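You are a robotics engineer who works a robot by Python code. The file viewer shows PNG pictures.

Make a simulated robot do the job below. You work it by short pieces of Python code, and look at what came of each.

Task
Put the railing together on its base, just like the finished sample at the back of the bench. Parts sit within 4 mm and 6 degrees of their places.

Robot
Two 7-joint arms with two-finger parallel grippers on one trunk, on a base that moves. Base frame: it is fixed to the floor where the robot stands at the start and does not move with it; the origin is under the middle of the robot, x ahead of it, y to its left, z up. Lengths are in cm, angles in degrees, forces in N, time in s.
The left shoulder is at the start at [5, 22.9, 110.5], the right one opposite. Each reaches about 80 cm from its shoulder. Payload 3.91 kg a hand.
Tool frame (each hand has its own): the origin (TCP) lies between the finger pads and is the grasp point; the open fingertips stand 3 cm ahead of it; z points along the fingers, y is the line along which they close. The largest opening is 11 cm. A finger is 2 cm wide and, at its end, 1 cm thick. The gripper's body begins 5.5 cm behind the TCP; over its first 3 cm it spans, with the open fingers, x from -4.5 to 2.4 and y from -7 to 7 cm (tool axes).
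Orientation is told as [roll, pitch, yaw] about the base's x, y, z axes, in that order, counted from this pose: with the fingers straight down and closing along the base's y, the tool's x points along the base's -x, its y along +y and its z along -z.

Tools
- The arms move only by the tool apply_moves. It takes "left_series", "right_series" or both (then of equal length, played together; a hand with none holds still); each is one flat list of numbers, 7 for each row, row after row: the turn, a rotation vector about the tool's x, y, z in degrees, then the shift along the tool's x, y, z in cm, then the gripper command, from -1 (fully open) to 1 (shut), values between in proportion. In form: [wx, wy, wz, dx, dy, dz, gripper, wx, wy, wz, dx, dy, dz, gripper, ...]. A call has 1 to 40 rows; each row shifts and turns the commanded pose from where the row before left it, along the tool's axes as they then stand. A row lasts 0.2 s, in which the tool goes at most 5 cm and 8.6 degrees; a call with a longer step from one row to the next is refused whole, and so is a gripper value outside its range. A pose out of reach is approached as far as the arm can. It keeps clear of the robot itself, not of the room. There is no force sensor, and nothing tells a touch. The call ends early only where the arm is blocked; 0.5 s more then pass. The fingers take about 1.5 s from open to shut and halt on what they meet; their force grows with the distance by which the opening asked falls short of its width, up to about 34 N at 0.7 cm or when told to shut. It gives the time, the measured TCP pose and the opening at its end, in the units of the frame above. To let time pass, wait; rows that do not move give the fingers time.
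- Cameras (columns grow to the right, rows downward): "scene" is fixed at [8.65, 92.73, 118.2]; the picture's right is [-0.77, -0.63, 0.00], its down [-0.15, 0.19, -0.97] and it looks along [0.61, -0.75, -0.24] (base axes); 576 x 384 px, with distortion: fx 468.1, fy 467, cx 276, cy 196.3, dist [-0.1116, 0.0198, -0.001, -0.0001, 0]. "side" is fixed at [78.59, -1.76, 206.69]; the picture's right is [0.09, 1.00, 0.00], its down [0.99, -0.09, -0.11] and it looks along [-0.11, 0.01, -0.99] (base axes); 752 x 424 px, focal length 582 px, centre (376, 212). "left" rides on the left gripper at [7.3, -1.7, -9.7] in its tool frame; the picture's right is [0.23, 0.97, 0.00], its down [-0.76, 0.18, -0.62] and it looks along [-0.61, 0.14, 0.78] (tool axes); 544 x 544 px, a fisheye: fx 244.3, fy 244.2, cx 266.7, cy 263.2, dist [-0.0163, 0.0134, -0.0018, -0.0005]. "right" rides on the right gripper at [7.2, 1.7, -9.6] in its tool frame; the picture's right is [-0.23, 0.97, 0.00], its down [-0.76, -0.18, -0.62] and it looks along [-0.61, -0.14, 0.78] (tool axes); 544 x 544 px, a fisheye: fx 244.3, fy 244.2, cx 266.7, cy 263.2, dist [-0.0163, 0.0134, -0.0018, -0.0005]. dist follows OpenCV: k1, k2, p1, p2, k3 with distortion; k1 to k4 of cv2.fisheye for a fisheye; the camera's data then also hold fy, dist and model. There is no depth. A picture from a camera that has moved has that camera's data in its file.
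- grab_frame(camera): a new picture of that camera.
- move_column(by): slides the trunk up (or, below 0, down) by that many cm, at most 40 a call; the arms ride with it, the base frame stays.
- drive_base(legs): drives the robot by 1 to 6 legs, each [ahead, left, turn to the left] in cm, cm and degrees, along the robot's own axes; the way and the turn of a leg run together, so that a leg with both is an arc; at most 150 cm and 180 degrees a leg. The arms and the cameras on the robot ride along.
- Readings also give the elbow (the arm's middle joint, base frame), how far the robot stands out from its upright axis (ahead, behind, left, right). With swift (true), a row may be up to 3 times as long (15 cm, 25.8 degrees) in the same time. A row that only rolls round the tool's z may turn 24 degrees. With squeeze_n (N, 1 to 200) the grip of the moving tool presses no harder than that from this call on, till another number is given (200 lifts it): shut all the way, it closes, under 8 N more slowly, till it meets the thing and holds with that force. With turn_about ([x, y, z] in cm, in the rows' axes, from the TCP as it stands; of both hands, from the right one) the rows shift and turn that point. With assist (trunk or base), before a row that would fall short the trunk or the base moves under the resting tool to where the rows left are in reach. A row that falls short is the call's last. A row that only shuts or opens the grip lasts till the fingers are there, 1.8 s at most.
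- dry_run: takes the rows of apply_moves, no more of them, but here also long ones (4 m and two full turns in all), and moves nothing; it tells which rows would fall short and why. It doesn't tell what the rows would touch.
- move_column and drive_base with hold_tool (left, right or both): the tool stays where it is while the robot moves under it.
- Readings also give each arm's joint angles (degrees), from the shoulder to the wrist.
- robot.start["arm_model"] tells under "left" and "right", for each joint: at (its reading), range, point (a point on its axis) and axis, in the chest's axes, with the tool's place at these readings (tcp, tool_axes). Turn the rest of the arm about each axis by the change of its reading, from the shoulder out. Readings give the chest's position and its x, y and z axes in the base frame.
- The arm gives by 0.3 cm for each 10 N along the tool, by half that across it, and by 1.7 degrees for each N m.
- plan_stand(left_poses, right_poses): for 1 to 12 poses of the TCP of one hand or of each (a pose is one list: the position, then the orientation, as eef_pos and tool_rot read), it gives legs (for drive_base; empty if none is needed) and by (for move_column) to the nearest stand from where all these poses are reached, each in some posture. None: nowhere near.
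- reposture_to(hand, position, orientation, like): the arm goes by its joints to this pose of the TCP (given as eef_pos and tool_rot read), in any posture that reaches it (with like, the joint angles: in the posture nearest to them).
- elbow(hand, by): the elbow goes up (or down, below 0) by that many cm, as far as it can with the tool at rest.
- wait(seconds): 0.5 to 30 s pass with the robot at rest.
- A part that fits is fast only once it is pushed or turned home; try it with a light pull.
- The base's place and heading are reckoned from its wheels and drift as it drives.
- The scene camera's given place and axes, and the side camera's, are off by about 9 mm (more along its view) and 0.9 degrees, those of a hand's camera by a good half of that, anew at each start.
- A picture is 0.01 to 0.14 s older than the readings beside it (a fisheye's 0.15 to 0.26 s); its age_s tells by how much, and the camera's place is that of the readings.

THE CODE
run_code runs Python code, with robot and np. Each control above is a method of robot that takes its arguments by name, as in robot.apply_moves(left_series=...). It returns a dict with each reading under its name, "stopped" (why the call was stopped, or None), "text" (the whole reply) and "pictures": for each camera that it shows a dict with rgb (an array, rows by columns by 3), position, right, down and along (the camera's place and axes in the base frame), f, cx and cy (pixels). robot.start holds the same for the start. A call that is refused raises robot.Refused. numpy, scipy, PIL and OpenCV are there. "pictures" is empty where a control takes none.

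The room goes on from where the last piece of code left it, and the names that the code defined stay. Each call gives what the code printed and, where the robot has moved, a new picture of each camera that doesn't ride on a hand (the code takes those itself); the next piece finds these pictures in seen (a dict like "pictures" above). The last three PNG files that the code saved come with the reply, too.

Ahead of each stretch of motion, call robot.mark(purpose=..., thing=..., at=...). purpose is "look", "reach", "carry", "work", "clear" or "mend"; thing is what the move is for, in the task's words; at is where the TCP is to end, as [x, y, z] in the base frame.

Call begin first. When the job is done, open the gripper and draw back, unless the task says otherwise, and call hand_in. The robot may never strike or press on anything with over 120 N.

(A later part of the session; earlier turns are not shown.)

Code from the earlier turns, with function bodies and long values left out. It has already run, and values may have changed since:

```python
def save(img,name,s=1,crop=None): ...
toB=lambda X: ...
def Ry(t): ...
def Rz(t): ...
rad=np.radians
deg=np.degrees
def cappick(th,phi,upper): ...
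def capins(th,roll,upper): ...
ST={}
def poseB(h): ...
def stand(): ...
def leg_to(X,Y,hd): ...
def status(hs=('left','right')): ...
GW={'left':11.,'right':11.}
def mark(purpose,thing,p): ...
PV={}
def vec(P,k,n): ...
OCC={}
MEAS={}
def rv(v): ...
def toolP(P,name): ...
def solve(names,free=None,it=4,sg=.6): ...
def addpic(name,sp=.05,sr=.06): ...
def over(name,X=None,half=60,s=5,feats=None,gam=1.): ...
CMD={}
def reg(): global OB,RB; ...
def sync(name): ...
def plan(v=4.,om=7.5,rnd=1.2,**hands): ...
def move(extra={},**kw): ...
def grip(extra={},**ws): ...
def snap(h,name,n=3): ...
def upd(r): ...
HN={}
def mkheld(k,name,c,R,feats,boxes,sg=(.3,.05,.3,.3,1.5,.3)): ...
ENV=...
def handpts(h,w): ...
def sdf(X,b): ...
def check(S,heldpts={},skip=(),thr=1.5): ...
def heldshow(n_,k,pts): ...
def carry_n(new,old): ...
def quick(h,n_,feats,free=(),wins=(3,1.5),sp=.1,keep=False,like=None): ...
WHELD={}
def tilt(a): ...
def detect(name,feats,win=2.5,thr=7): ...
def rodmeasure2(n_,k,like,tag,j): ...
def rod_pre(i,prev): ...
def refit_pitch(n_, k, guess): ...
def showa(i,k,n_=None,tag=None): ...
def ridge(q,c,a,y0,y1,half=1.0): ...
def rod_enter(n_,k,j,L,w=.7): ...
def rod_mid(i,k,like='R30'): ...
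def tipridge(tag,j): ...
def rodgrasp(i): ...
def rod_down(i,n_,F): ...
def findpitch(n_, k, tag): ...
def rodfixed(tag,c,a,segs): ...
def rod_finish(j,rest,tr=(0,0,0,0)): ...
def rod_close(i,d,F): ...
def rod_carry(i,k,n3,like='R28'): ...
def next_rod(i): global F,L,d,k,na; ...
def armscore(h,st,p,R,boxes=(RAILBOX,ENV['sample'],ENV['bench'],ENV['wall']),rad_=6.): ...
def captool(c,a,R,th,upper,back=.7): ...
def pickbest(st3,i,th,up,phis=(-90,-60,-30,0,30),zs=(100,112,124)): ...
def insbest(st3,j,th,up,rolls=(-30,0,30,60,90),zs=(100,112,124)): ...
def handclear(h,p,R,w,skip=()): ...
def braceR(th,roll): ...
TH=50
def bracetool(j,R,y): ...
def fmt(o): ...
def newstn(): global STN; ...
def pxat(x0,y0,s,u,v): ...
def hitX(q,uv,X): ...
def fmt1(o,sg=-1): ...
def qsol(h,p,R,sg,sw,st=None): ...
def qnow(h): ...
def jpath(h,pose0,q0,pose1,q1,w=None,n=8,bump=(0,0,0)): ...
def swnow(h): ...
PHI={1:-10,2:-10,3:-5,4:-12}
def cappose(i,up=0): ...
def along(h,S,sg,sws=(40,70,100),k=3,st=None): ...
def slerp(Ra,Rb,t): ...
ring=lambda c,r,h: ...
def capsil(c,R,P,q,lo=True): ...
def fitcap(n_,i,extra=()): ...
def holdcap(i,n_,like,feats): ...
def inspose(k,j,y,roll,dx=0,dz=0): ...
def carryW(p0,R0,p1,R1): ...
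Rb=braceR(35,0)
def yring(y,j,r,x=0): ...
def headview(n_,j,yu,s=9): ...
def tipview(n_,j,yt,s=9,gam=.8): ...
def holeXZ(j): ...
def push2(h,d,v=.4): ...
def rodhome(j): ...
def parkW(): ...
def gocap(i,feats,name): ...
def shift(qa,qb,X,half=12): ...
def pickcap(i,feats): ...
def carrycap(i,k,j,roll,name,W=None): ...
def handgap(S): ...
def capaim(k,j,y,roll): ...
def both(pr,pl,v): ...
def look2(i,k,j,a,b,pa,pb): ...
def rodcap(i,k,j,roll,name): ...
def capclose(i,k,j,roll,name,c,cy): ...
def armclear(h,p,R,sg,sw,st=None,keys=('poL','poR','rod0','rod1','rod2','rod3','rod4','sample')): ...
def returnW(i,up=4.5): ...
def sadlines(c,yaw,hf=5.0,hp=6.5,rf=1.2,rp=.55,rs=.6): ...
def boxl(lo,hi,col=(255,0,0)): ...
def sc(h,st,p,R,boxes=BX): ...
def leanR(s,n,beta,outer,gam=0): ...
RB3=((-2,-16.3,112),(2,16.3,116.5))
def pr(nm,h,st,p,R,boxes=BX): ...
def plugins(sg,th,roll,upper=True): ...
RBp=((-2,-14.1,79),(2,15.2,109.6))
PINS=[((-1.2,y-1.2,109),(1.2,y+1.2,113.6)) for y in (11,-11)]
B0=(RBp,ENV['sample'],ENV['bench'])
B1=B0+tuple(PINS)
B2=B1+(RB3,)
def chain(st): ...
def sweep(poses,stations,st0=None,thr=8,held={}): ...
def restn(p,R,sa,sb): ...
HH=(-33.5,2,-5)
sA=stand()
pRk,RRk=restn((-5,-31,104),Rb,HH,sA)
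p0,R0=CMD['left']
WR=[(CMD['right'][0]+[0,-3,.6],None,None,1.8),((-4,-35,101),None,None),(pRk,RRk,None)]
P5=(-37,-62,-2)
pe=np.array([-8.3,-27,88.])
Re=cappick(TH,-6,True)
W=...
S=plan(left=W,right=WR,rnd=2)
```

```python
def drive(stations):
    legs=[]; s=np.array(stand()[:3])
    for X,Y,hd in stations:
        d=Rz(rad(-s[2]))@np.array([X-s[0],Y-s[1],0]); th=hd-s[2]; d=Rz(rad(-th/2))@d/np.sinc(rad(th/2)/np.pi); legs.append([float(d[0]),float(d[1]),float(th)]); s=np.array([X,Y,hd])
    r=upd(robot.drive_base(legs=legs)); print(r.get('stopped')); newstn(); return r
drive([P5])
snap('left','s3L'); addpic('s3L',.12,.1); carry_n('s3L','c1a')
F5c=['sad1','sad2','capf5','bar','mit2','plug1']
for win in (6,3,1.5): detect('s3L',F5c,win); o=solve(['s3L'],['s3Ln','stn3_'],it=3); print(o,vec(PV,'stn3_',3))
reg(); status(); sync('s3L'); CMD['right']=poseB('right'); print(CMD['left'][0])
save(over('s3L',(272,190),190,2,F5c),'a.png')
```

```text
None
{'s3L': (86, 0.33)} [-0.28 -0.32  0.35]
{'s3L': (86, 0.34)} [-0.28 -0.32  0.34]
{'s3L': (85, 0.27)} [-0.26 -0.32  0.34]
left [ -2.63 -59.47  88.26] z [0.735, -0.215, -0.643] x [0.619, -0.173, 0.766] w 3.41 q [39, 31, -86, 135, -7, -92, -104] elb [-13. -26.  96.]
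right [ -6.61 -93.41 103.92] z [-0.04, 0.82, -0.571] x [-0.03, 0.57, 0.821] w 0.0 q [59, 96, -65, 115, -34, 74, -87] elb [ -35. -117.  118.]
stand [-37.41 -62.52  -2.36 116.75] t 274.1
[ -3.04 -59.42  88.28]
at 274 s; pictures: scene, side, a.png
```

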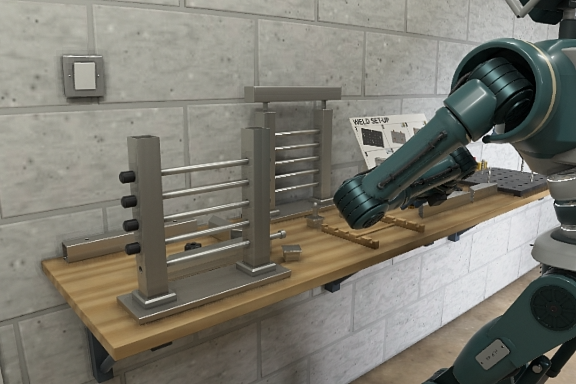

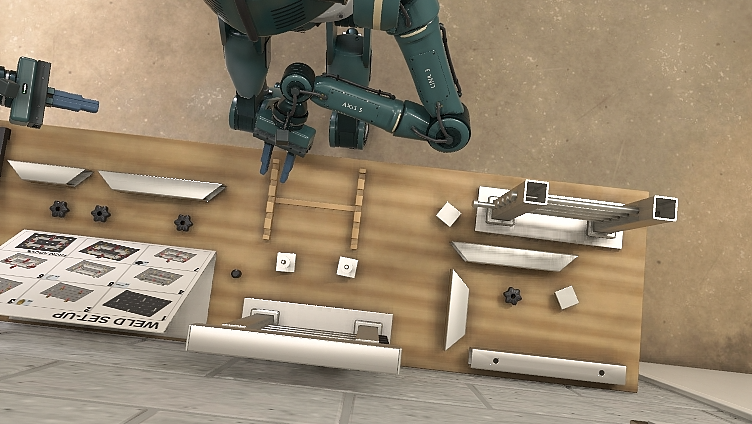

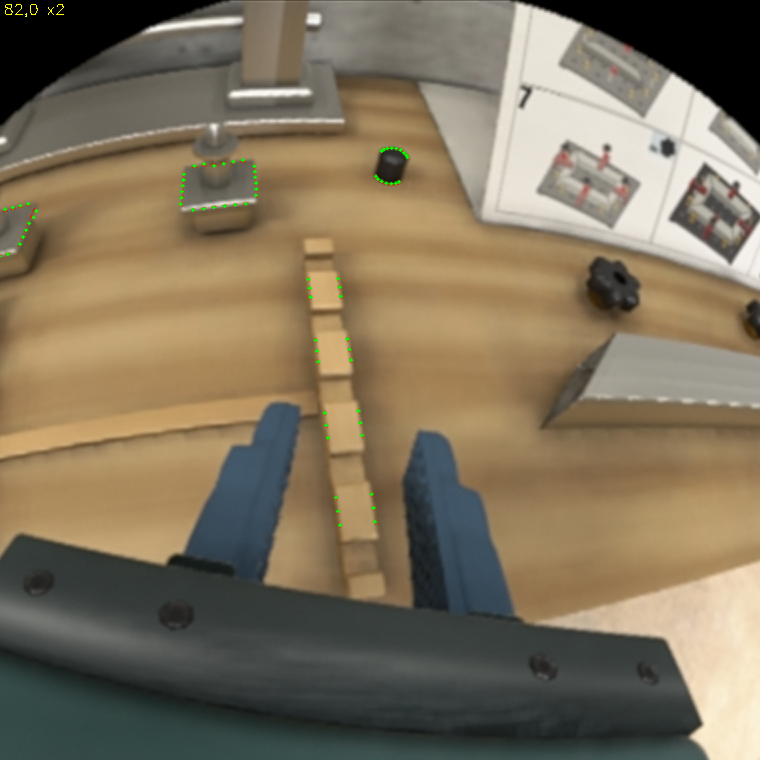

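```python
PHI[5]=3; p1,R1c=cappose(5,4.2); W=[((8,-66,88),slerp(CMD['left'][1],R1c,.8),3.4),(p1,R1c,3.4)]
S=plan(left=W,rnd=2,v=3.5); check(S,thr=3); print(handclear('left',*cappose(5),3.4,skip=['cap5',('fingers','bench')]))
mark('reach','fifth black cap',cappose(5)[0]); move(left=W,rnd=2,v=3.5); status(('left',))
F5d=['sad1','sad2','capf5','bar']
quick('left','c5a',F5d,wins=(4,2,1.5),sp=.15,like='s3L'); fitcap('c5a',5); sync('c5a')
save(over('c5a',(240,200),150,2,F5d),'b.png')
k=pickcap(5,F5d); save(over('c5c',(262,232),40,5,['caph5']),'a.png')
```

```text
left near: {('fingers', 'sheet85'): (1.8, 8.0), ('fingers', 'sheet88'): (1.9, 8.5), ('fingers', 'cap5'): (2.9, 9.0), ('fingers', 'sheet91'): (2.7, 9.0)}
(1.4, 'fingers', 'sheet85')
left rows 9 err [ 0.35 -0.09 -0.01] [-0.07  0.2  -0.03] w 3.41
left [ 17.79 -66.12  87.3 ] z [0.763, 0.039, -0.645] x [0.645, 0.034, 0.764] w 3.41 q [52, 7, -73, 87, 3, -84, -104] elb [ -7. -39.  97.]
stand [-37.4  -62.55  -2.36 116.04] t 276.4
c5a (16, 0.4) n [-0.32 -0.06 -0.15  0.03  0.06 -0.06]
cap 5 [ 20.66 -65.92] {'c5a': (16, 0.09)} 1.8782965152910656
left rows 7 err [0.26 0.05 0.15] [-0.24 -0.31  0.14] w 3.41
c5b (14, 0.19) n [-0.38 -0.01  0.05  0.03  0.06 -0.05]
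cap 5 [ 20.4  -65.94] {'c5b': (15, 0.24)} 1.8782965152910656
off [0.1  0.03 0.22]
left w 1.73 err [0.42 0.04 0.04]
c5c (19, 0.15) n [-0.39 -0.01  0.04  0.03  0.06 -0.05]
hk5_ [ 0.01 -0.   -0.03 -0.   -0.16 -0.  ] {'c5c': (27, 0.14)} [-1.76 -0.    3.47] [ 0.77  0.01 -0.64]
at 279 s; pictures: scene, side, b.png, a.png
```

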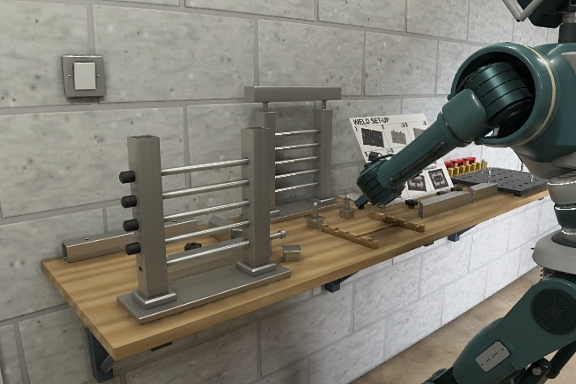

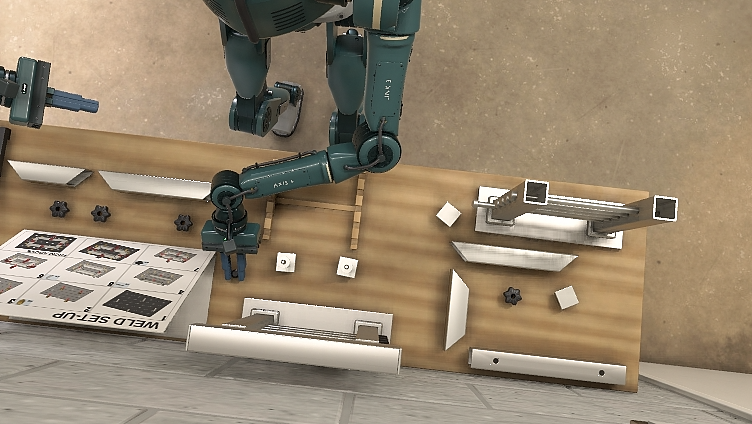

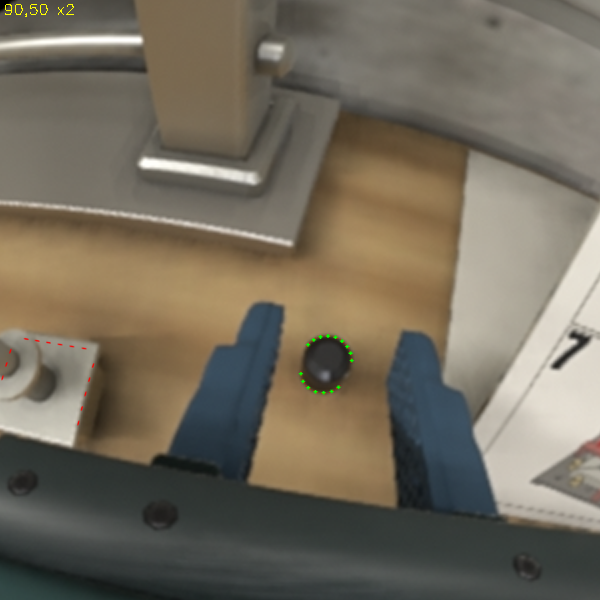

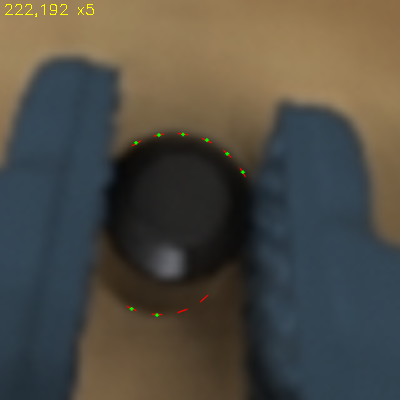

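```python
sP=stand(); HH=(-33.5,2,-4.5); ROLL=8
pc,Rc_=restn((-8,26.5,88.5),inspose(k,0,17,ROLL)[1],HH,sP); print(pc); p0,R0=CMD['left']
W=[(p0+[-1.2,0,3.4],None,None,1.6),((4,-64,89),slerp(R0,Rc_,.08),None),((-5,-50,88),slerp(R0,Rc_,.5),None),(pc,Rc_,None)]
S=plan(left=W,rnd=2); check(S,thr=3.5); along('left',S['left'],-1,(50,70,90),k=3)
sweep({'left':(pc,Rc_,1.8,armclear('left',pc,Rc_,-1,80)[0]),'right':(*CMD['right'],0,toB(ST['right_elbow']))},[(-41,-16,-3.5),HH],thr=7)
pi_,Ri=inspose(k,0,13.05,ROLL); print(handclear('left',pi_,Ri,2.9,skip=['poL','rod0']),handclear('right',bracetool(0,Rb,-14.4),Rb,0,skip=['poR','rod0']),handclear('right',bracetool(0,Rb,-19.4),Rb,0,skip=['poR','rod0']))
for sw in (50,70,90): print(armclear('left',pi_,Ri,-1,sw,(*HH,116.3)),armclear('right',bracetool(0,Rb,-14.4),Rb,1,sw,(*HH,116.3)))
```

```text
[-12.83 -37.11  88.5 ]
left near: {('fingers', 'bench'): (1.0, 0.5), ('fingers', 'sbase'): (3.2, 0.5), ('fingers', 'sheet82'): (2.3, 0.5), ('fingers', 'sheet85'): (2.2, 0.5), ('fingers', 'sheet88'): (2.4, 1.0), ('fingers', 'sheet91'): (2.8, 0.5), ('body', 'sad2'): (1.9, 1.0), ('body', 'bar2'): (1.8, 0.5)}
[ 19 -66  83]  | [  46    6  -70   80   -3  -77 -106] | [ 58   8 -87  80   9 -77 -92] | [  71    7 -104   80   20  -73  -79]
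[ 17 -66  86]  | [  46    7  -69   87   -2  -83 -106] | [ 60  10 -86  87  10 -82 -92] | [  73    9 -103   87   22  -78  -78]
[  9 -64  88]  | [ 44  12 -72 107   1 -98 -97] | [ 60  15 -89 107  14 -96 -81] | [  76   13 -105  107   27  -91  -66]
[  2 -60  89]  | [  41   20  -72  125    9 -107  -81] | [  60   23  -89  125   23 -102  -64] | [  78   21 -106  125   34  -94  -48]
[ -3 -54  88]  | [  32   34  -60  137   22 -103  -68] | [ 54  40 -82 137  32 -94 -51] | [  77   39 -105  137   38  -84  -36]
[ -6 -48  88]  | NO | NO | NO
[ -9 -43  88]  | NO | NO | NO
[-12 -38  88]  | [-32  34  26 140  77 -92 -73] | [-43  51  26 140  83 -73 -70] | [-61  67  34 140  89 -54 -69]
[-13 -37  88]  | [-34  31  31 138  82 -94 -74] | [-46  47  31 138  89 -75 -72] | [ 116  117 -142  138   95  -56  -73]
sweep {('left', 'bench'): 5.9, ('left', 'poR'): 5.7, ('left', 'rod1'): 6.7, ('left', 'rod2'): 5.8, ('left', 'poL'): 5.6, ('left', 'rod3'): 6.0, ('left', 'base'): 6.5}
(1.0, 'fingers', 'rod1') (2.7, 'fingers', 'rod1') (3.3, 'fingers', 'plug1')
(array([-25.,  46.,  94.]), (13.6, 'rod4'), array([ -6,  44,  -7, 133,  72, -79, -51])) (array([-28., -42.,  93.]), (18.5, 'rod0'), array([  5,  43, -12, 113, -85,  81, -67]))
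(array([-22.,  51., 101.]), (13.6, 'rod4'), array([  2,  62, -21, 133,  77, -61, -45])) (array([-26., -47., 100.]), (18.5, 'rod0'), array([ 14,  58, -31, 113, -74,  65, -70]))
(array([-18.,  53., 109.]), (13.6, 'rod4'), array([ 35,  76, -61, 133,  82, -43, -41])) (array([-23., -50., 107.]), (18.5, 'rod0'), array([ 42,  69, -68, 113, -58,  49, -78]))
at 279 s; pictures: none, as the robot has not moved
```

```python
pc,Rc_=restn((-7.5,27.5,88),inspose(k,0,17,ROLL)[1],HH,sP)
W=[(p0+[-1.2,0,3.4],None,None,1.6),((7,-63.5,88.5),slerp(R0,Rc_,.1),None),((1.5,-50,88),slerp(R0,Rc_,.52),None),((-5,-40.5,88),slerp(R0,Rc_,.85),None),(pc,Rc_,None)]
S=plan(left=W,rnd=2); check(S,thr=3.5); q4=[(qsol('left',p,R,-1,70) if qsol('left',p,R,-1,70) is not None else np.full(7,999))[3] for p,R,_ in S['left']]; print(np.round(q4))
cl=[armclear('left',p,R,-1,sw)[1] for p,R,_ in S['left'][::2] for sw in (55,80)]; print(min(cl))
if max(q4)<141 and min(cl)[0]>7.5:
    mark('carry','fifth black cap',inspose(k,0,13.05,ROLL)[0]); move(left=W,rnd=2); status()
    sweep({h:(*CMD[h],2,toB(ST[h+'_elbow'])) for h in CMD},[(-41,-16,-3.5),HH],thr=7)
```

```text
left near: {('fingers', 'bench'): (1.0, 0.5), ('fingers', 'sbase'): (3.2, 0.5), ('fingers', 'sheet82'): (2.3, 0.5), ('fingers', 'sheet85'): (2.2, 0.5), ('fingers', 'sheet88'): (2.4, 1.0), ('fingers', 'sheet91'): (2.8, 0.5), ('body', 'sad2'): (1.9, 1.0), ('body', 'bar2'): (1.8, 0.5), ('fingers', 'bar2'): (3.1, 5.5), ('fingers', 'bar1'): (2.7, 17.0)}
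[ 80.  81.  83.  88.  94. 100. 107. 113. 117. 121. 124. 127. 129. 131. 133. 134. 135. 135. 136. 136. 136. 136. 136.]
(10.4, 'poR')
left rows 22 err [ 0.59 -0.22 -0.09] [ 0.36 -0.06  0.09] w 1.73
left [-11.78 -36.31  87.91] z [0.136, -0.629, -0.765] x [0.055, 0.776, -0.628] w 1.73 q [-33, 34, 30, 136, 83, -92, -74] elb [-43. -21.  94.]
right [ -6.56 -93.38 103.84] z [-0.04, 0.82, -0.571] x [-0.03, 0.57, 0.821] w 0.0 q [60, 96, -65, 115, -34, 74, -86] elb [ -35. -117.  118.]
stand [-37.4  -62.55  -2.36 116.  ] t 283.9
sweep {('left', 'bench'): 5.4, ('left', 'bar1'): 6.8, ('left', 'poR'): 5.2, ('left', 'rod0'): 6.9, ('left', 'rod2'): 5.7, ('left', 'rod1'): 6.2, ('left', 'poL'): 5.6, ('left', 'rod3'): 6.2, ('left', 'base'): 6.1}
at 284 s; pictures: scene, side
```

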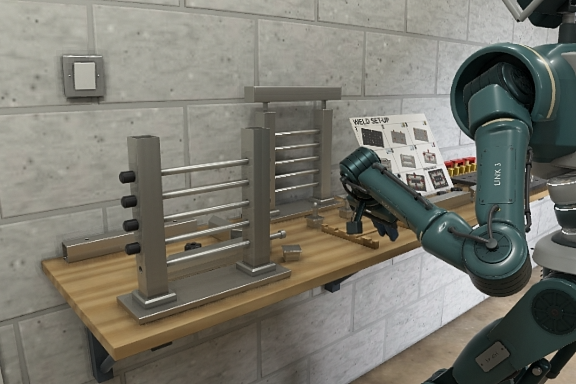

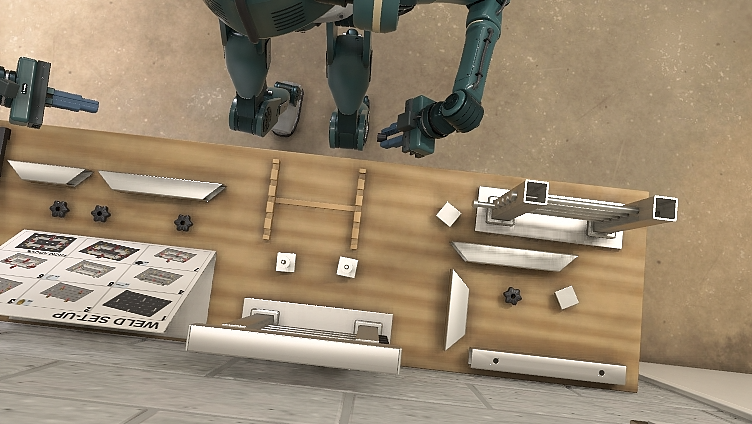

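```python
drive([(-41,-16,-3.5),HH]); status()
snap('left','s4L'); addpic('s4L',.12,.1); carry_n('s4L','c4d'); snap('right','s4R'); addpic('s4R',.12,.1); carry_n('s4R','b1a')
FL=['base','silwpL','plug2','mit1']; FR=['base','mit1','mit2','plug1','plug2','silwpL','silwpR','topwpL','topwpR']
save(over('s4L',(272,220),220,2,FL+['holewpL']),'a.png'); save(over('s4R',(272,220),220,2,FR),'b.png')
```

```text
None
left [-8.09 29.09 87.86] z [0.119, -0.634, -0.764] x [0.078, 0.773, -0.629] w 1.73 q [-33, 34, 30, 136, 83, -92, -74] elb [-39.  45.  94.]
right [ -4.45 -28.26 103.86] z [-0.017, 0.821, -0.571] x [-0.015, 0.571, 0.821] w 0.0 q [60, 96, -65, 115, -34, 74, -86] elb [-33. -50. 117.]
stand [-34.24   3.84  -3.66 116.04] t 290.4
at 290 s; pictures: scene, side, a.png, b.png
```

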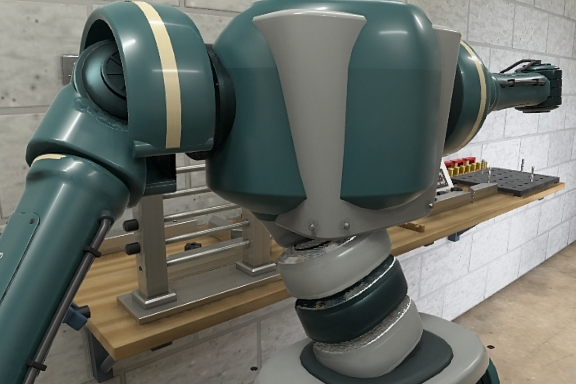

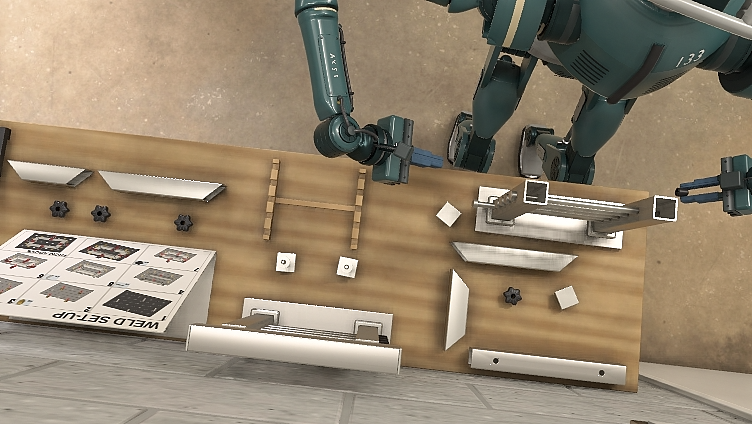

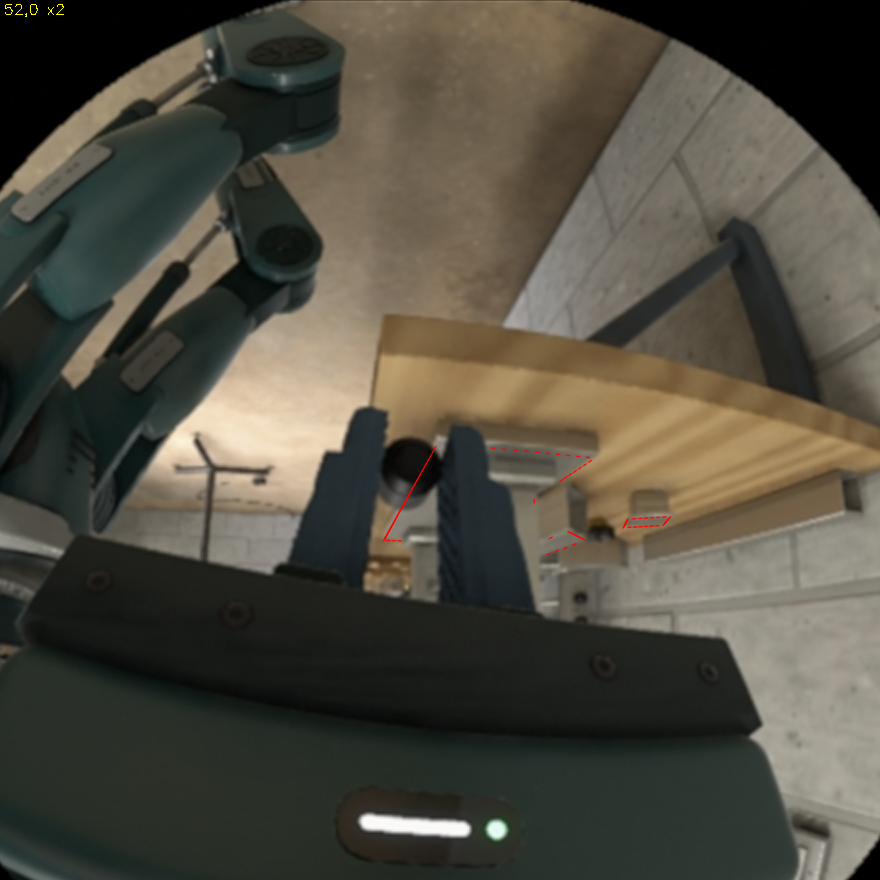

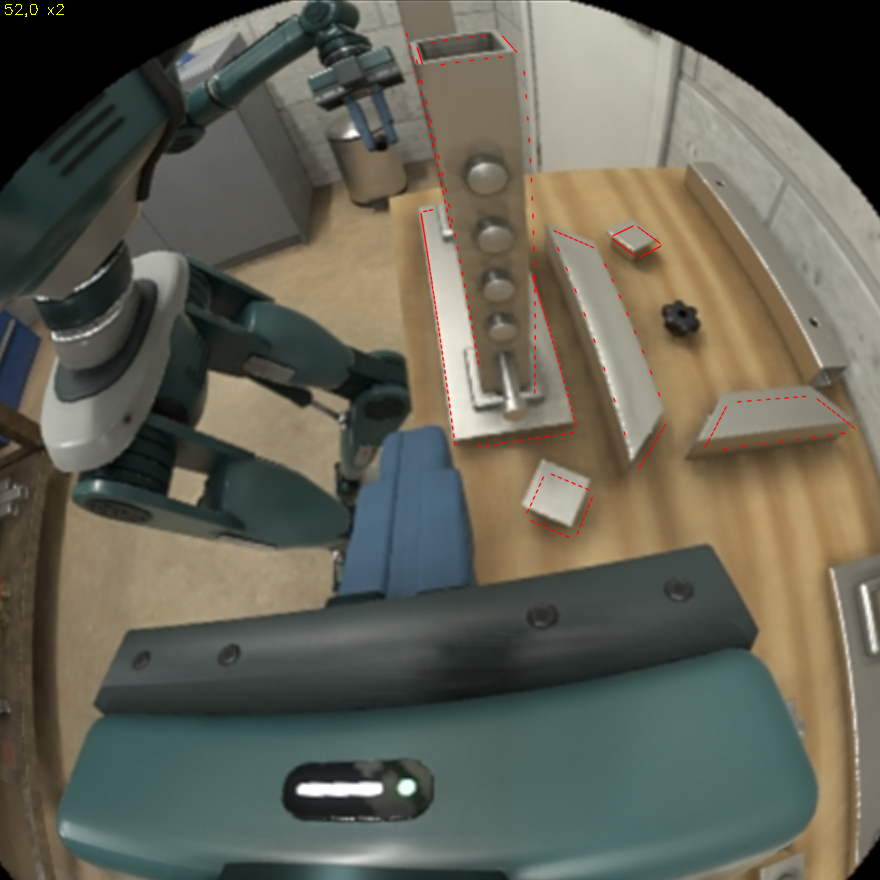

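```python
PV['stn4_1']-=.8; PV['stn4_0']+=.2
for win in (5,3,1.5):
    detect('s4R',FR,win); detect('s4L',['plug2','base'],min(win,3)); o=solve(['s4L','s4R'],['s4Ln','s4Rn','stn4_'],it=3); print(o,vec(PV,'stn4_',3))
print(vec(PV,'s4Ln',6),vec(PV,'s4Rn',6)); reg(); status(); sync('s4L'); sync('s4R'); print(CMD['left'][0],CMD['right'][0])
pi_,Ri=inspose(k,0,17.4,ROLL); W=[(pi_+[-1.5,2.5,.3],Ri,None),(pi_,Ri,None,2)]; WR=[(bracetool(0,Rb,-23.5)+[-.5,0,3],Rb,0),(bracetool(0,Rb,-19.4),Rb,0,2)]
S=plan(left=W,right=WR,rnd=2,v=3); check(S,thr=3.5)
save(over('s4R',(272,220),200,2,FR),'b.png')
```

```text
{'s4L': (69, 0.49), 's4R': (263, 0.32)} [-0.07 -1.27  0.41]
{'s4L': (69, 0.45), 's4R': (263, 0.31)} [-0.09 -1.32  0.42]
{'s4L': (68, 0.46), 's4R': (262, 0.3)} [-0.08 -1.33  0.41]
[-0.18 -0.14 -0.11 -0.05  0.04  0.17] [-0.18 -0.23 -0.14 -0.05 -0.03 -0.11]
left [-7.96 28.07 87.86] z [0.12, -0.634, -0.764] x [0.077, 0.773, -0.629] w 1.73 q [-33, 34, 30, 136, 83, -92, -74] elb [-39.  44.  94.]
right [ -4.25 -29.28 103.86] z [-0.018, 0.821, -0.571] x [-0.016, 0.57, 0.821] w 0.0 q [60, 96, -65, 115, -34, 74, -86] elb [-33. -51. 117.]
stand [-34.07   2.79  -3.59 116.04] t 290.4
[-8.08 27.92 87.93] [ -4.41 -29.58 103.72]
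left near: {}
right near: {('fingers', 'rod0'): (1.3, 10.0), ('fingers', 'plug1'): (3.3, 10.0)}
at 290 s; pictures: b.png
```

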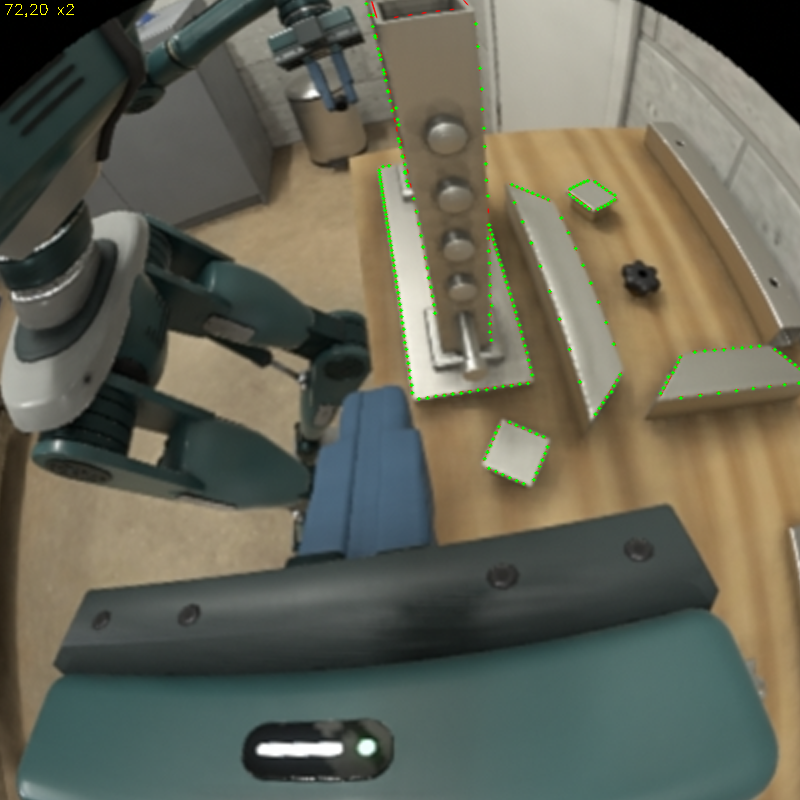

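```python
mark('carry','fifth black cap',inspose(k,0,13.05,ROLL)[0]); move(left=W,right=WR,rnd=2,v=3); status()
FI=['base','holewpL','silwpL','plug2']; FB=['base','silwpR','silwpL','mit1','plug2','mit2']
i=5;j=0; n_='c5d'; HN[k].append(n_); quick('left',n_,FI,wins=(5,2.5,1.5),sp=.3,like='s4L'); quick('right','b0a',FB,wins=(4,2,1.5),sp=.3,like='s4R')
heldshow(n_,k,[(0,0,0)]); t,R=toolP(PV,'b0a'); print('corner',t+R@[1,0,3]); sync(n_); sync('b0a')
save(np.hstack([over(n_,(260,225),108,3,FI+['caph5']),headview('b0a',0,-17.2)]),'a.png')
```

```text
left rows 10 err [0.15 0.17 0.05] [0.26 0.02 0.14] w 1.73
right rows 10 err [0.09 0.19 0.19] [-0.2  -0.06  0.13] w 0.0
left [-0.08 21.14 88.78] z [0.112, -0.635, -0.765] x [0.082, 0.773, -0.629] w 1.73 q [-7, 38, 4, 130, 75, -89, -59] elb [-27.  45.  92.]
right [  0.09 -22.24  88.29] z [-0.001, 0.817, -0.576] x [-0.002, 0.576, 0.817] w 0.0 q [48, 76, -74, 109, -47, 54, -90] elb [-25. -50. 110.]
stand [-34.07   2.82  -3.59 116.05] t 293.2
c5d (71, 0.24) n [-0.31 -0.1  -0.12 -0.03  0.08  0.18]
b0a (183, 0.31) n [-0.07 -0.43 -0.05 -0.12 -0.09 -0.05]
c5d hk5_ tool [-0.37 21.06 88.76] [array([-0.11, 17.5 , 87.22])] axes [[0.191, 0.005, -0.982], [-0.982, -0.004, -0.191], [-0.005, 1.0, 0.004]]
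corner [ -0.06 -19.53  87.4 ]
at 293 s; pictures: scene, side, a.png
```

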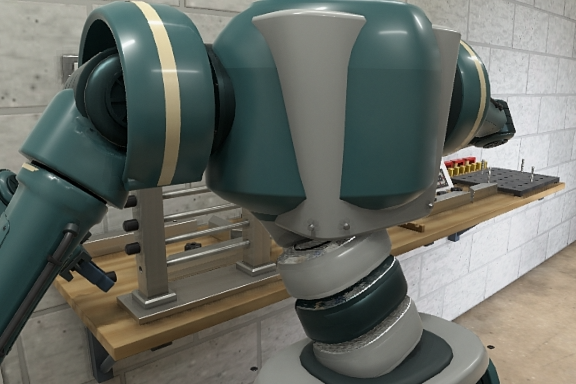

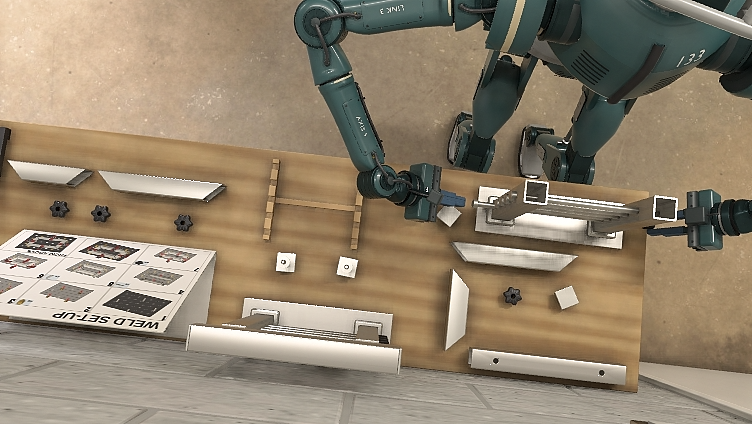

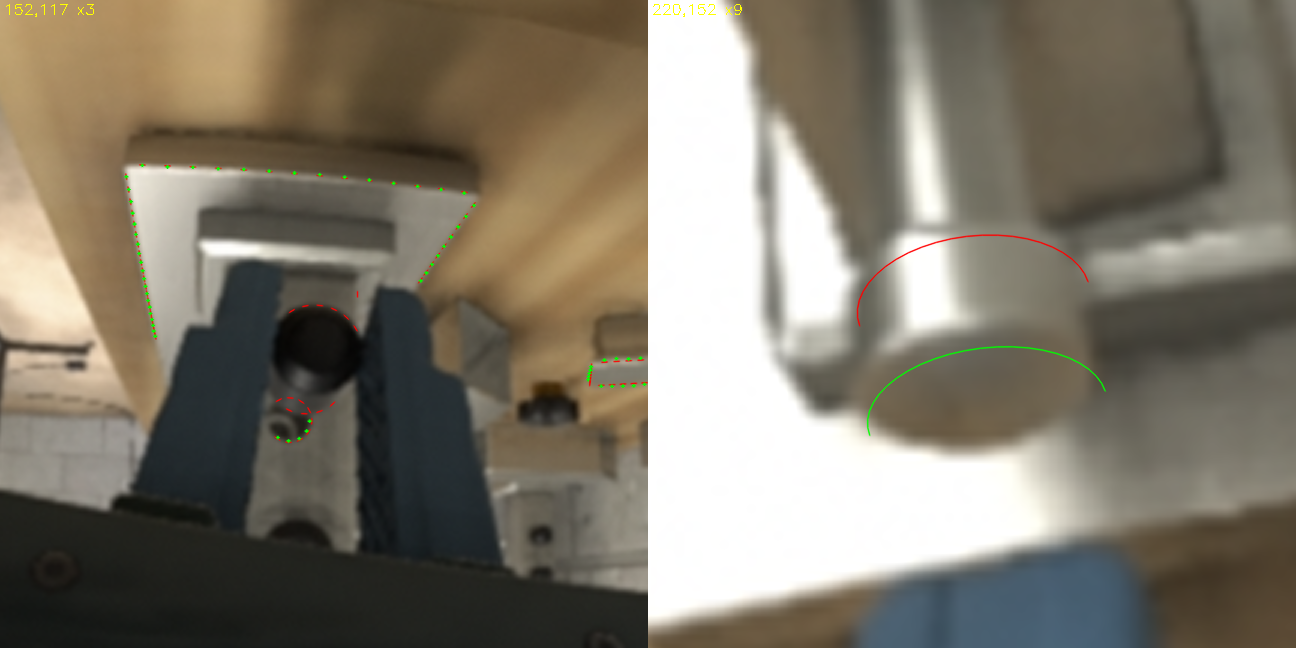

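```python
c,cy=rodcap(5,k,0,ROLL,'lowest rod and fifth cap')
assert abs(c[1]-14)<.22 and cy[1]>-14.65
capclose(5,k,0,ROLL,'fifth black cap',c,cy)
```

```text
right rows 7 err [0.24 0.35 0.14] [0.2  0.34 0.2 ] w 0.0
left rows 7 err [0.3  0.13 0.08] [-0.15 -0.1  -0.23] w 1.73
lags {'left': array([-0.02, -0.05, -0.06]), 'right': array([-0.09, -0.04, -0.17])}
c5e (73, 0.22) n [-0.27  0.02 -0.13 -0.01  0.09  0.21]
b0b (167, 0.3) n [-0.18 -0.56 -0.13 -0.18 -0.1  -0.03]
cap [-0.05 15.6  87.16] corner [  0.02 -15.89  87.16]
right rows 6 err [0.   0.49 0.14] [ 0.6   0.06 -0.21] w 0.0
left rows 6 err [0.25 0.03 0.15] [ 0.06 -0.04 -0.2 ] w 1.73
lags {'left': array([ 0.12, -0.  , -0.03]), 'right': array([0.2 , 0.11, 0.04])}
c5f (80, 0.25) n [-0.2  -0.07 -0.15  0.02  0.09  0.25]
b0c (162, 0.23) n [-0.28 -0.45 -0.06 -0.17 -0.18 -0.04]
cap [ 0.04 13.84 87.24] corner [ -0.11 -14.3   87.31]
right rows 6 err [0.15 0.4  0.06] [0.07 0.09 0.01] w 0.0
left rows 6 err [0.38 0.37 0.17] [ 0.34 -0.1  -0.02] w 1.73
lags {'left': array([-0.16, -0.18, -0.05]), 'right': array([-0.03,  0.03, -0.01])}
c5g (84, 0.2) n [-0.21 -0.11 -0.1   0.    0.09  0.2 ]
b0d (162, 0.29) n [-0.29 -0.41 -0.07 -0.2  -0.21 -0.03]
cap [ 0.08 13.11 87.32] corner [ -0.09 -14.31  87.3 ]
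left rows 3 err [ 0.29 -0.4   0.05] [-0.31 -0.11 -0.27] w 1.73
lag [0.05 0.48 0.01] other moved [-0.01  0.03  0.  ]
c5h (84, 0.15) n [-0.27 -0.16 -0.07  0.02  0.1   0.2 ]
after pull [ 0.07 13.08 87.27]
left w 2.87 err [ 0.28 -0.19  0.09]
spring [-0.01  0.2   0.04]
c5i (76, 0.22) n [-0.19 -0.03 -0.07  0.03  0.1   0.2 ]
at 300 s; pictures: scene, side, a.png, b.png
```

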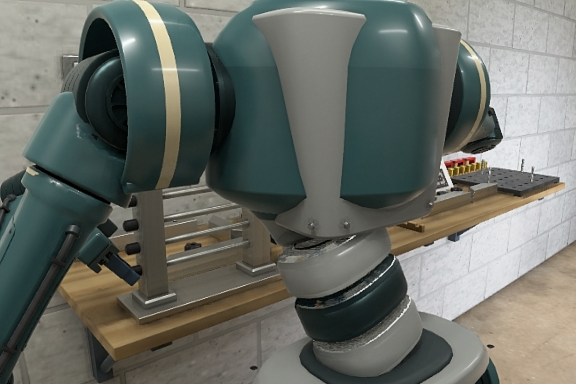

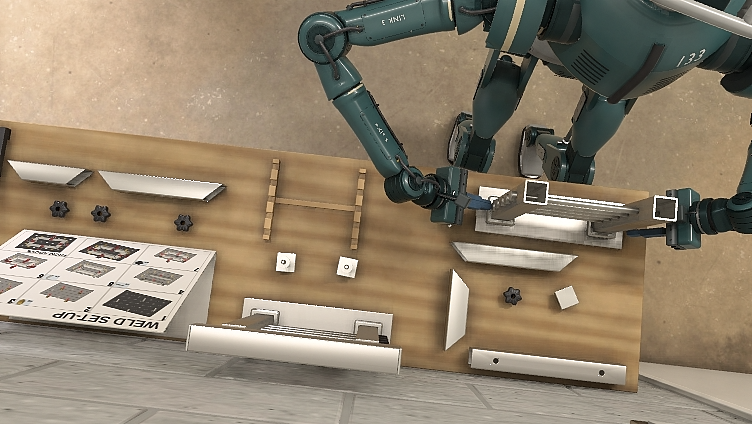

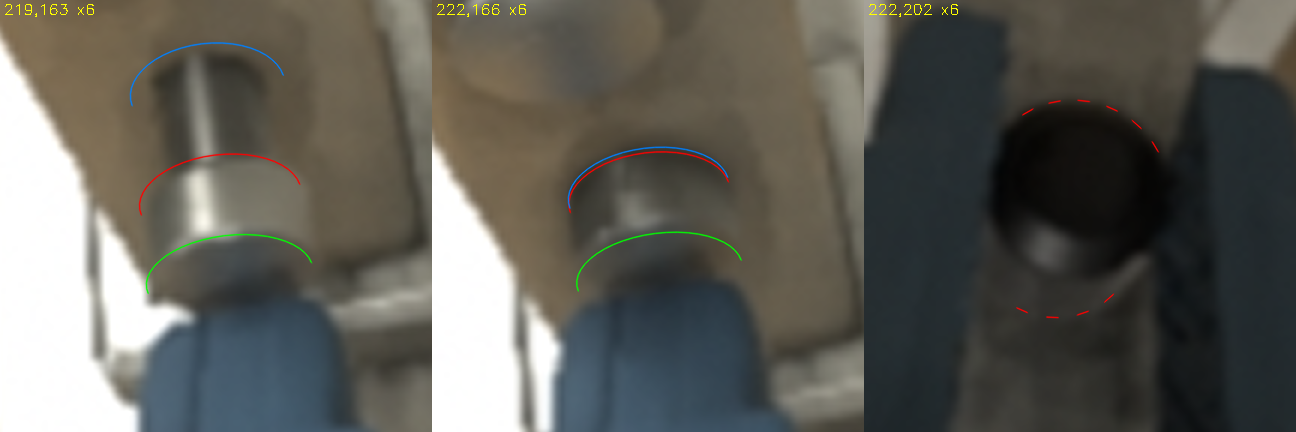

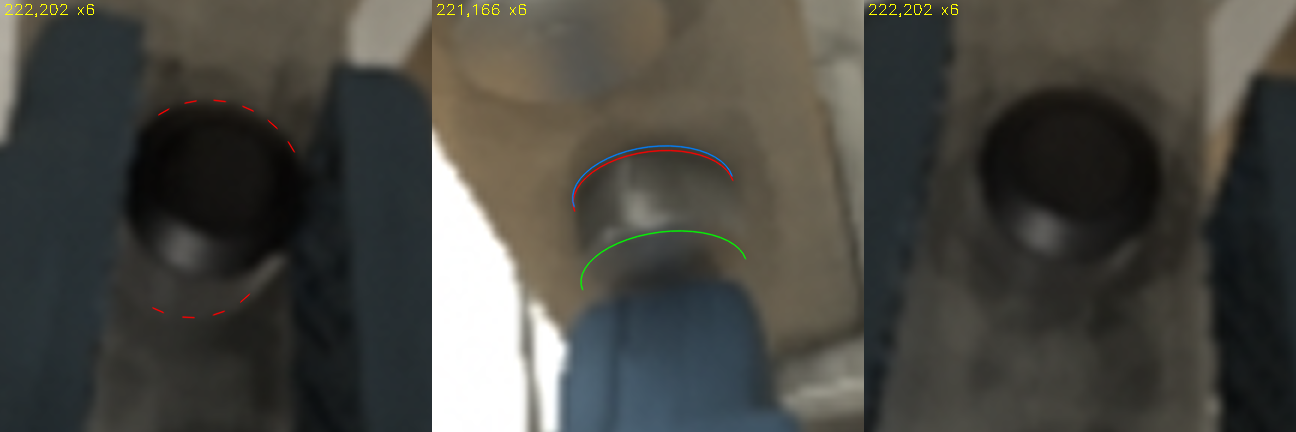

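```python
st=stand(); SW=np.arange(30,136,15); WHELD['left']=0
for a in (0,15,30):
    for psi in (0,-90,90,180):
        R=Rz(rad(psi))@tilt(a); s=''
        for p in ((16,-42.3,86),(16.7,-55.4,86),(0,-11,114.5),(0,11,114.5)):
            o=armscore('right',st,np.array(p,float),R,B0)[1]; s+=' | %3.0f %s'%(o[0],'NO' if o[1] is None else 'sw%d %s'%(o[1][0],np.round(o[1][4:8]).astype(int)))
        print(a,psi,s)
```

```text
0 0  |  27 sw75 [  69 -109   88  -82] |  16 sw45 [  31 -136   91 -115] |  30 sw120 [114 -50  83 -25] |  21 sw120 [ 87 -54  87  -7]
0 -90  |  27 sw75 [  69 -109   88    8] |  16 sw45 [  31 -136   91  -25] |  30 sw120 [114 -50  83  65] |  21 sw120 [ 87 -54  87  83]
0 90  |   2 sw105 [  69  -85   72 -170] |  16 sw45 [  31 -136   91  155] |  30 sw120 [ 114  -50   83 -115] |  21 sw120 [ 87 -54  87 -97]
0 180  |  27 sw75 [  69 -109   88   98] |  16 sw45 [  31 -136   91   65] |  17 sw135 [114 -40  74 146] |   6 sw135 [ 87 -42  79 166]
15 0  |  27 sw75 [ 59 -94  87 -92] | -99 NO |  27 sw105 [117 -52  79 -25] |  30 sw105 [ 96 -63  79  -2]
15 -90  |  50 sw90 [  83 -104   65   16] |  39 sw75 [  54 -105   72  -14] |  20 sw105 [124 -70  89  80] |  21 sw120 [ 96 -69  85  93]
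15 90  |   0 sw30 [  49 -153  115  168] | -99 NO |  24 sw120 [ 105  -40   91 -121] |  18 sw120 [  77  -40   92 -105]
15 180  |  27 sw90 [  75 -113   85  111] |  23 sw60 [  49 -137   88   79] |  18 sw135 [112 -48  87 154] |   5 sw135 [ 77 -46  95 167]
30 0  |  27 sw90 [  46  -66   84 -105] | -99 NO |  24 sw75 [120 -62  86 -20] |  38 sw105 [105 -62  62  -4]
30 -90  |  45 sw90 [  92 -115   50   23] |  51 sw75 [  66 -104   56  -12] |  10 sw90 [134 -89 103  90] |  21 sw120 [104 -84  88 104]
30 90  | -99 NO | -99 NO |  16 sw135 [  96  -22   95 -135] |  16 sw120 [  67  -28   99 -111]
30 180  |  27 sw105 [  78 -116   84  123] |  23 sw75 [  58 -140   85   93] |  11 sw135 [109 -54 100 161] |   1 sw135 [ 67 -50 111 166]
at 300 s; pictures: none, as the robot has not moved
```

```python
AS=20
def sadpose(i,up=0):
    c=np.array([PV['sad%d0'%i],PV['sad%d1'%i],PV['zb']]); R=Rz(rad(-90+PV['sad%d2'%i]))@tilt(AS)
    return c+[0,0,5.15+up]-R@np.array([0,0,1.6]),R
p,R=sadpose(1); print(p,R@[-1,0,3]+p)
RP=Ry(rad(-6))@leanR((0,1,0),(0,0,1),32,1)
p0,R0=CMD['left']; pw=np.array([12,27,97.]); Rw=leanR((0,1,0),(0,0,1),40,1)
def rollpath(Ra,Rb_,t,sgn):
    """lean the axis straight, roll about it the long or short way"""
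    za,zb_=Ra[:,2],Rb_[:,2]; ax=np.cross(za,zb_); an=np.arctan2(np.linalg.norm(ax),za@zb_); ax=ax/(np.linalg.norm(ax)+1e-9); Q=rv(deg(ax*an)); D=(Q@Ra).T@Rb_; ro=np.arctan2(D[1,0],D[0,0])
    if sgn and ro*sgn<0: ro+=2*np.pi*sgn
    return rv(deg(ax*an*t))@Ra@Rz(ro*t)
for sgn in (1,-1): print(sgn,[qsol('left',p0+(pw-p0)*t+[0,4,0],rollpath(R0,Rw,t,sgn),-1,60) for t in (0,.33,.66,1)])
```

```text
[ 15.53 -42.3   86.38] [ 15.62 -42.3   83.22]
1 [array([ -6.45,  53.04,  -5.06, 129.85,  80.63, -73.55, -54.89]), array([   3.73,   55.7 ,   -5.08,  120.79,   90.14,  -79.82, -116.82]), None, array([ 31.75,  59.28, -18.76,  96.23, 102.31, -92.  , 116.03])]
-1 [array([ -6.45,  53.04,  -5.06, 129.85,  80.63, -73.55, -54.89]), array([  3.73,  55.7 ,  -5.08, 120.79,  90.14, -79.82,   1.98]), array([ 16.24,  58.07,  -9.7 , 109.74,  97.22, -85.77,  58.52]), array([ 31.75,  59.28, -18.76,  96.23, 102.31, -92.  , 116.03])]
at 300 s; pictures: none, as the robot has not moved
```

```python
W=[(p0+[0,2.5,0]-1.2*R0[:,2],None,None,1.6),((3,26,92),rollpath(R0,Rw,.2,-1),None),((7,28,95),rollpath(R0,Rw,.6,-1),7),(pw,Rw,11)]
p1,R1s=sadpose(1,5); pr0,Rr0=CMD['right']
WR=[(pr0+[0,-3,1],None,None,1.8),((3,-28,94),slerp(Rr0,R1s,.3),4),(p1,R1s,4)]
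S=plan(left=W,right=WR,rnd=2,om=8); print(len(S['left'])); check(S,thr=3); along('right',S['right'],1,(60,90),k=6); along('left',S['left'],-1,(50,80),k=6)
mark('reach','first saddle',sadpose(1)[0]); move(left=W,right=WR,rnd=2,om=8); status()
FS=['sad1','sad2','mit2','bar']
quick('right','d1a',FS,wins=(5,2.5,1.5),sp=.3); save(over('d1a',(272,210),190,2,FS),'a.png')
```

```text
29
left near: {('fingers', 'poL'): (1.2, 0.5), ('fingers', 'rod0'): (0.3, 0.5), ('fingers', 'rod1'): (1.2, 0.5), ('body', 'rod2'): (1.9, 0.5), ('body', 'rod3'): (2.8, 0.5)}
right near: {('fingers', 'poR'): (1.3, 0.5), ('fingers', 'rod0'): (0.3, 0.5), ('fingers', 'rod1'): (2.6, 0.5), ('fingers', 'sad1'): (1.9, 27.0)}
[  0 -17  88]  | [  6  51 -17 113 -79  74 -69] | [ 39  70 -63 113 -57  50 -79]
[  1 -22  90]  | [  1  53  -6 113 -78  77 -63] | [ 26  76 -46 113 -57  54 -73]
[  4 -29  93]  | [  0  57   5 114 -86  77 -39] | [ 11  82 -24 114 -67  52 -46]
[  9 -34  93]  | [   9   59   -1  109 -101   77  -15] | [ 39  81 -48 109 -84  52 -14]
[ 13 -40  92]  | [  27   58  -17   99 -117   82    7] | [  67   74  -74   99 -100   60   15]
[ 16 -42  91]  | [  36   56  -26   91 -123   86   16] | [  73   69  -80   91 -105   66   25]
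[ 0 17 89]  | [  0  45 -11 132  72 -79 -49] | [ 22  69 -44 132  81 -52 -42]
[ 2 23 91]  | [ -3  46   4 126  83 -87 -37] | [  2  72 -15 126  96 -60 -37]
[ 5 27 93]  | [  5  49   4 118  89 -92   7] | [ 11  74 -18 118 105 -66   4]
[ 7 28 95]  | [ 14  51  -1 111  92 -95  54] | [ 29  74 -32 111 110 -70  49]
[11 27 96]  | [ 26  51 -10 104  94 -96 101] | [ 50  71 -50 104 112 -73  96]
[12 27 97]  | [ 31  50 -14 100  94 -96 123] | [ 56  69 -56 100 114 -74 117]
left rows 28 err [0.2  0.19 0.03] [-0.1   0.23 -0.18] w 11.03
right rows 28 err [0.24 0.66 0.  ] [-0.1  -0.09  0.2 ] w 3.99
left [12.2  27.19 97.03] z [-0.005, -0.644, -0.765] x [0.0, -0.765, 0.644] w 11.03 q [31, 47, -10, 99, 92, -101, 123] elb [-13.  47.  98.]
right [ 15.77 -41.64  91.38] z [0.343, -0.026, -0.939] x [0.937, -0.065, 0.344] w 3.99 q [70, 68, -76, 92, -106, 67, 26] elb [-19. -49. 112.]
stand [-34.07   2.82  -3.59 115.77] t 305.8
d1a (76, 0.43) n [-0.41 -0.44  0.09 -0.02  0.01 -0.05]
at 306 s; pictures: scene, side, a.png
```

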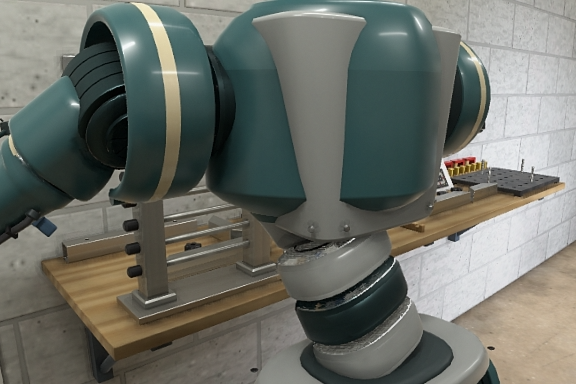

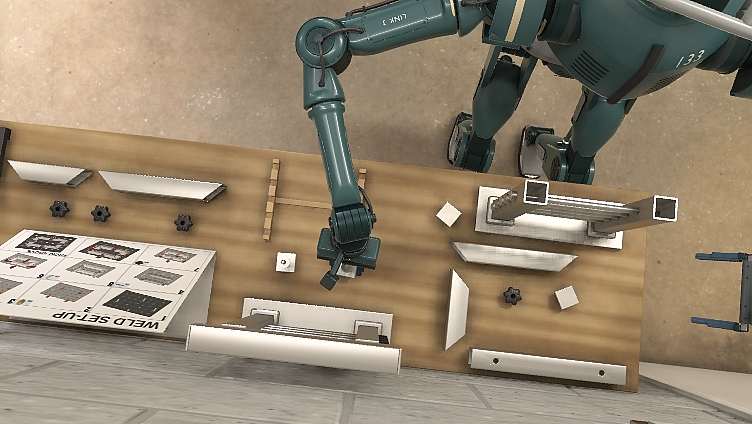

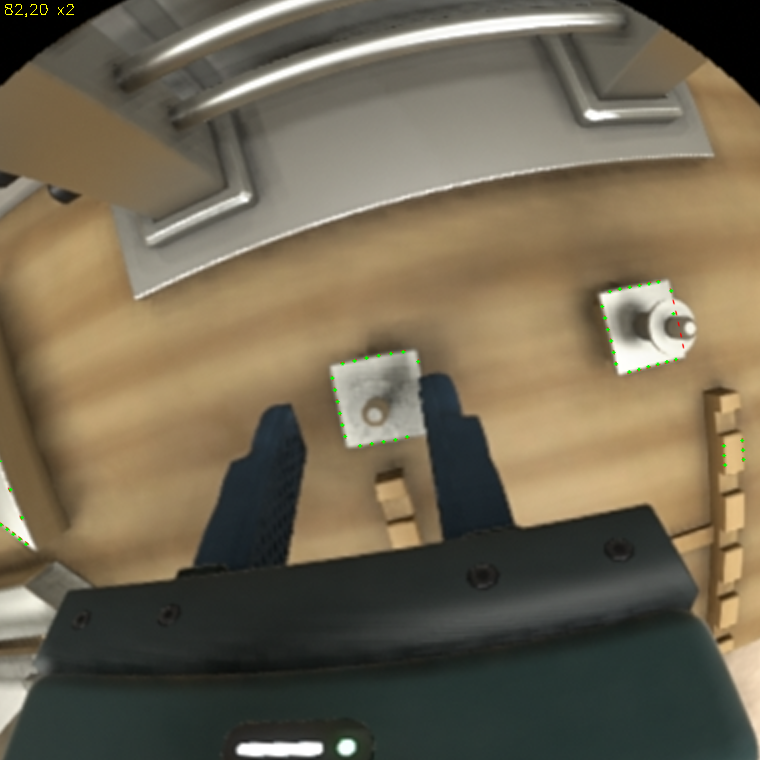

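```python
def sqtop(c,R,hw,h,n=7,m=.45):
    X=[];T=[]
    for a in range(4):
        Q=R@Rz(a*np.pi/2)
        for u in np.linspace(-hw+m,hw-m,n): X.append(c+Q@[hw,u,h]); T.append(Q[:,1])
    return np.array(X),np.array(T)
def plateF(c,R,P,q): return sqtop(c,R,P['plW']/2,P['saH'])
def picksad(i,feats):
    n0='d%da'%i; sync(n0); p,R=sadpose(i); move(v=1.4,right=[(p+[0,0,3],R,None),(p,R,None,1.)])
    quick('right','d%db'%i,feats,wins=(3,2,1.5),sp=.2,like=n0); e=toolP(PV,'d%db'%i)[0]-p; print('off',e); sync('d%db'%i)
    if np.abs(e).max()>.45: save(over('d%db'%i,(272,210),130,3,feats),'a.png'); raise RuntimeError('check')
    grip(right=0); n_='d%dc'%i; quick('right',n_,[f for f in feats if f!='sad%d'%i],wins=(2.5,1.5),sp=.1,like='d%db'%i); k='hs%d_'%i
    t,R=toolP(PV,n_); c=np.array([PV['sad%d0'%i],PV['sad%d1'%i],PV['zb']]); c-=R[:,1]*((c-t)@R[:,1])
    mkheld(k,n_,c,Rz(rad(PV['sad%d2'%i])),{'sadh%d'%i:plateF},[],sg=(.15,.08,.1,.5,.5,.5)); OCC.pop('sad%d'%i,None); MEAS[n_]={}
    for win in (4,2,1.5): detect(n_,['sadh%d'%i],win); o=solve([n_],[k],it=2)
    print(k,vec(PV,k,6),o); sync(n_); ENV.pop('sad%d'%i); WHELD['right']=2.4; save(over(n_,(275,225),60,6,['sadh%d'%i]),'a.png'); return k
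k=picksad(1,FS)
```

```text
right rows 7 err [ 0.4   0.44 -0.18] [ 0.11  0.19 -0.03] w 3.99
d1b (69, 0.44) n [-0.24 -0.32  0.15  0.02 -0.03 -0.12]
off [0.16 0.15 0.06]
right w 2.27 err [ 0.25  0.29 -0.24]
d1c (51, 0.41) n [-0.22 -0.33  0.04 -0.02 -0.05 -0.2 ]
hs1_ [-0.   -0.    0.03 -0.    0.03 -0.01] {'d1c': (10, 0.3)}
at 308 s; pictures: scene, side, a.png
```

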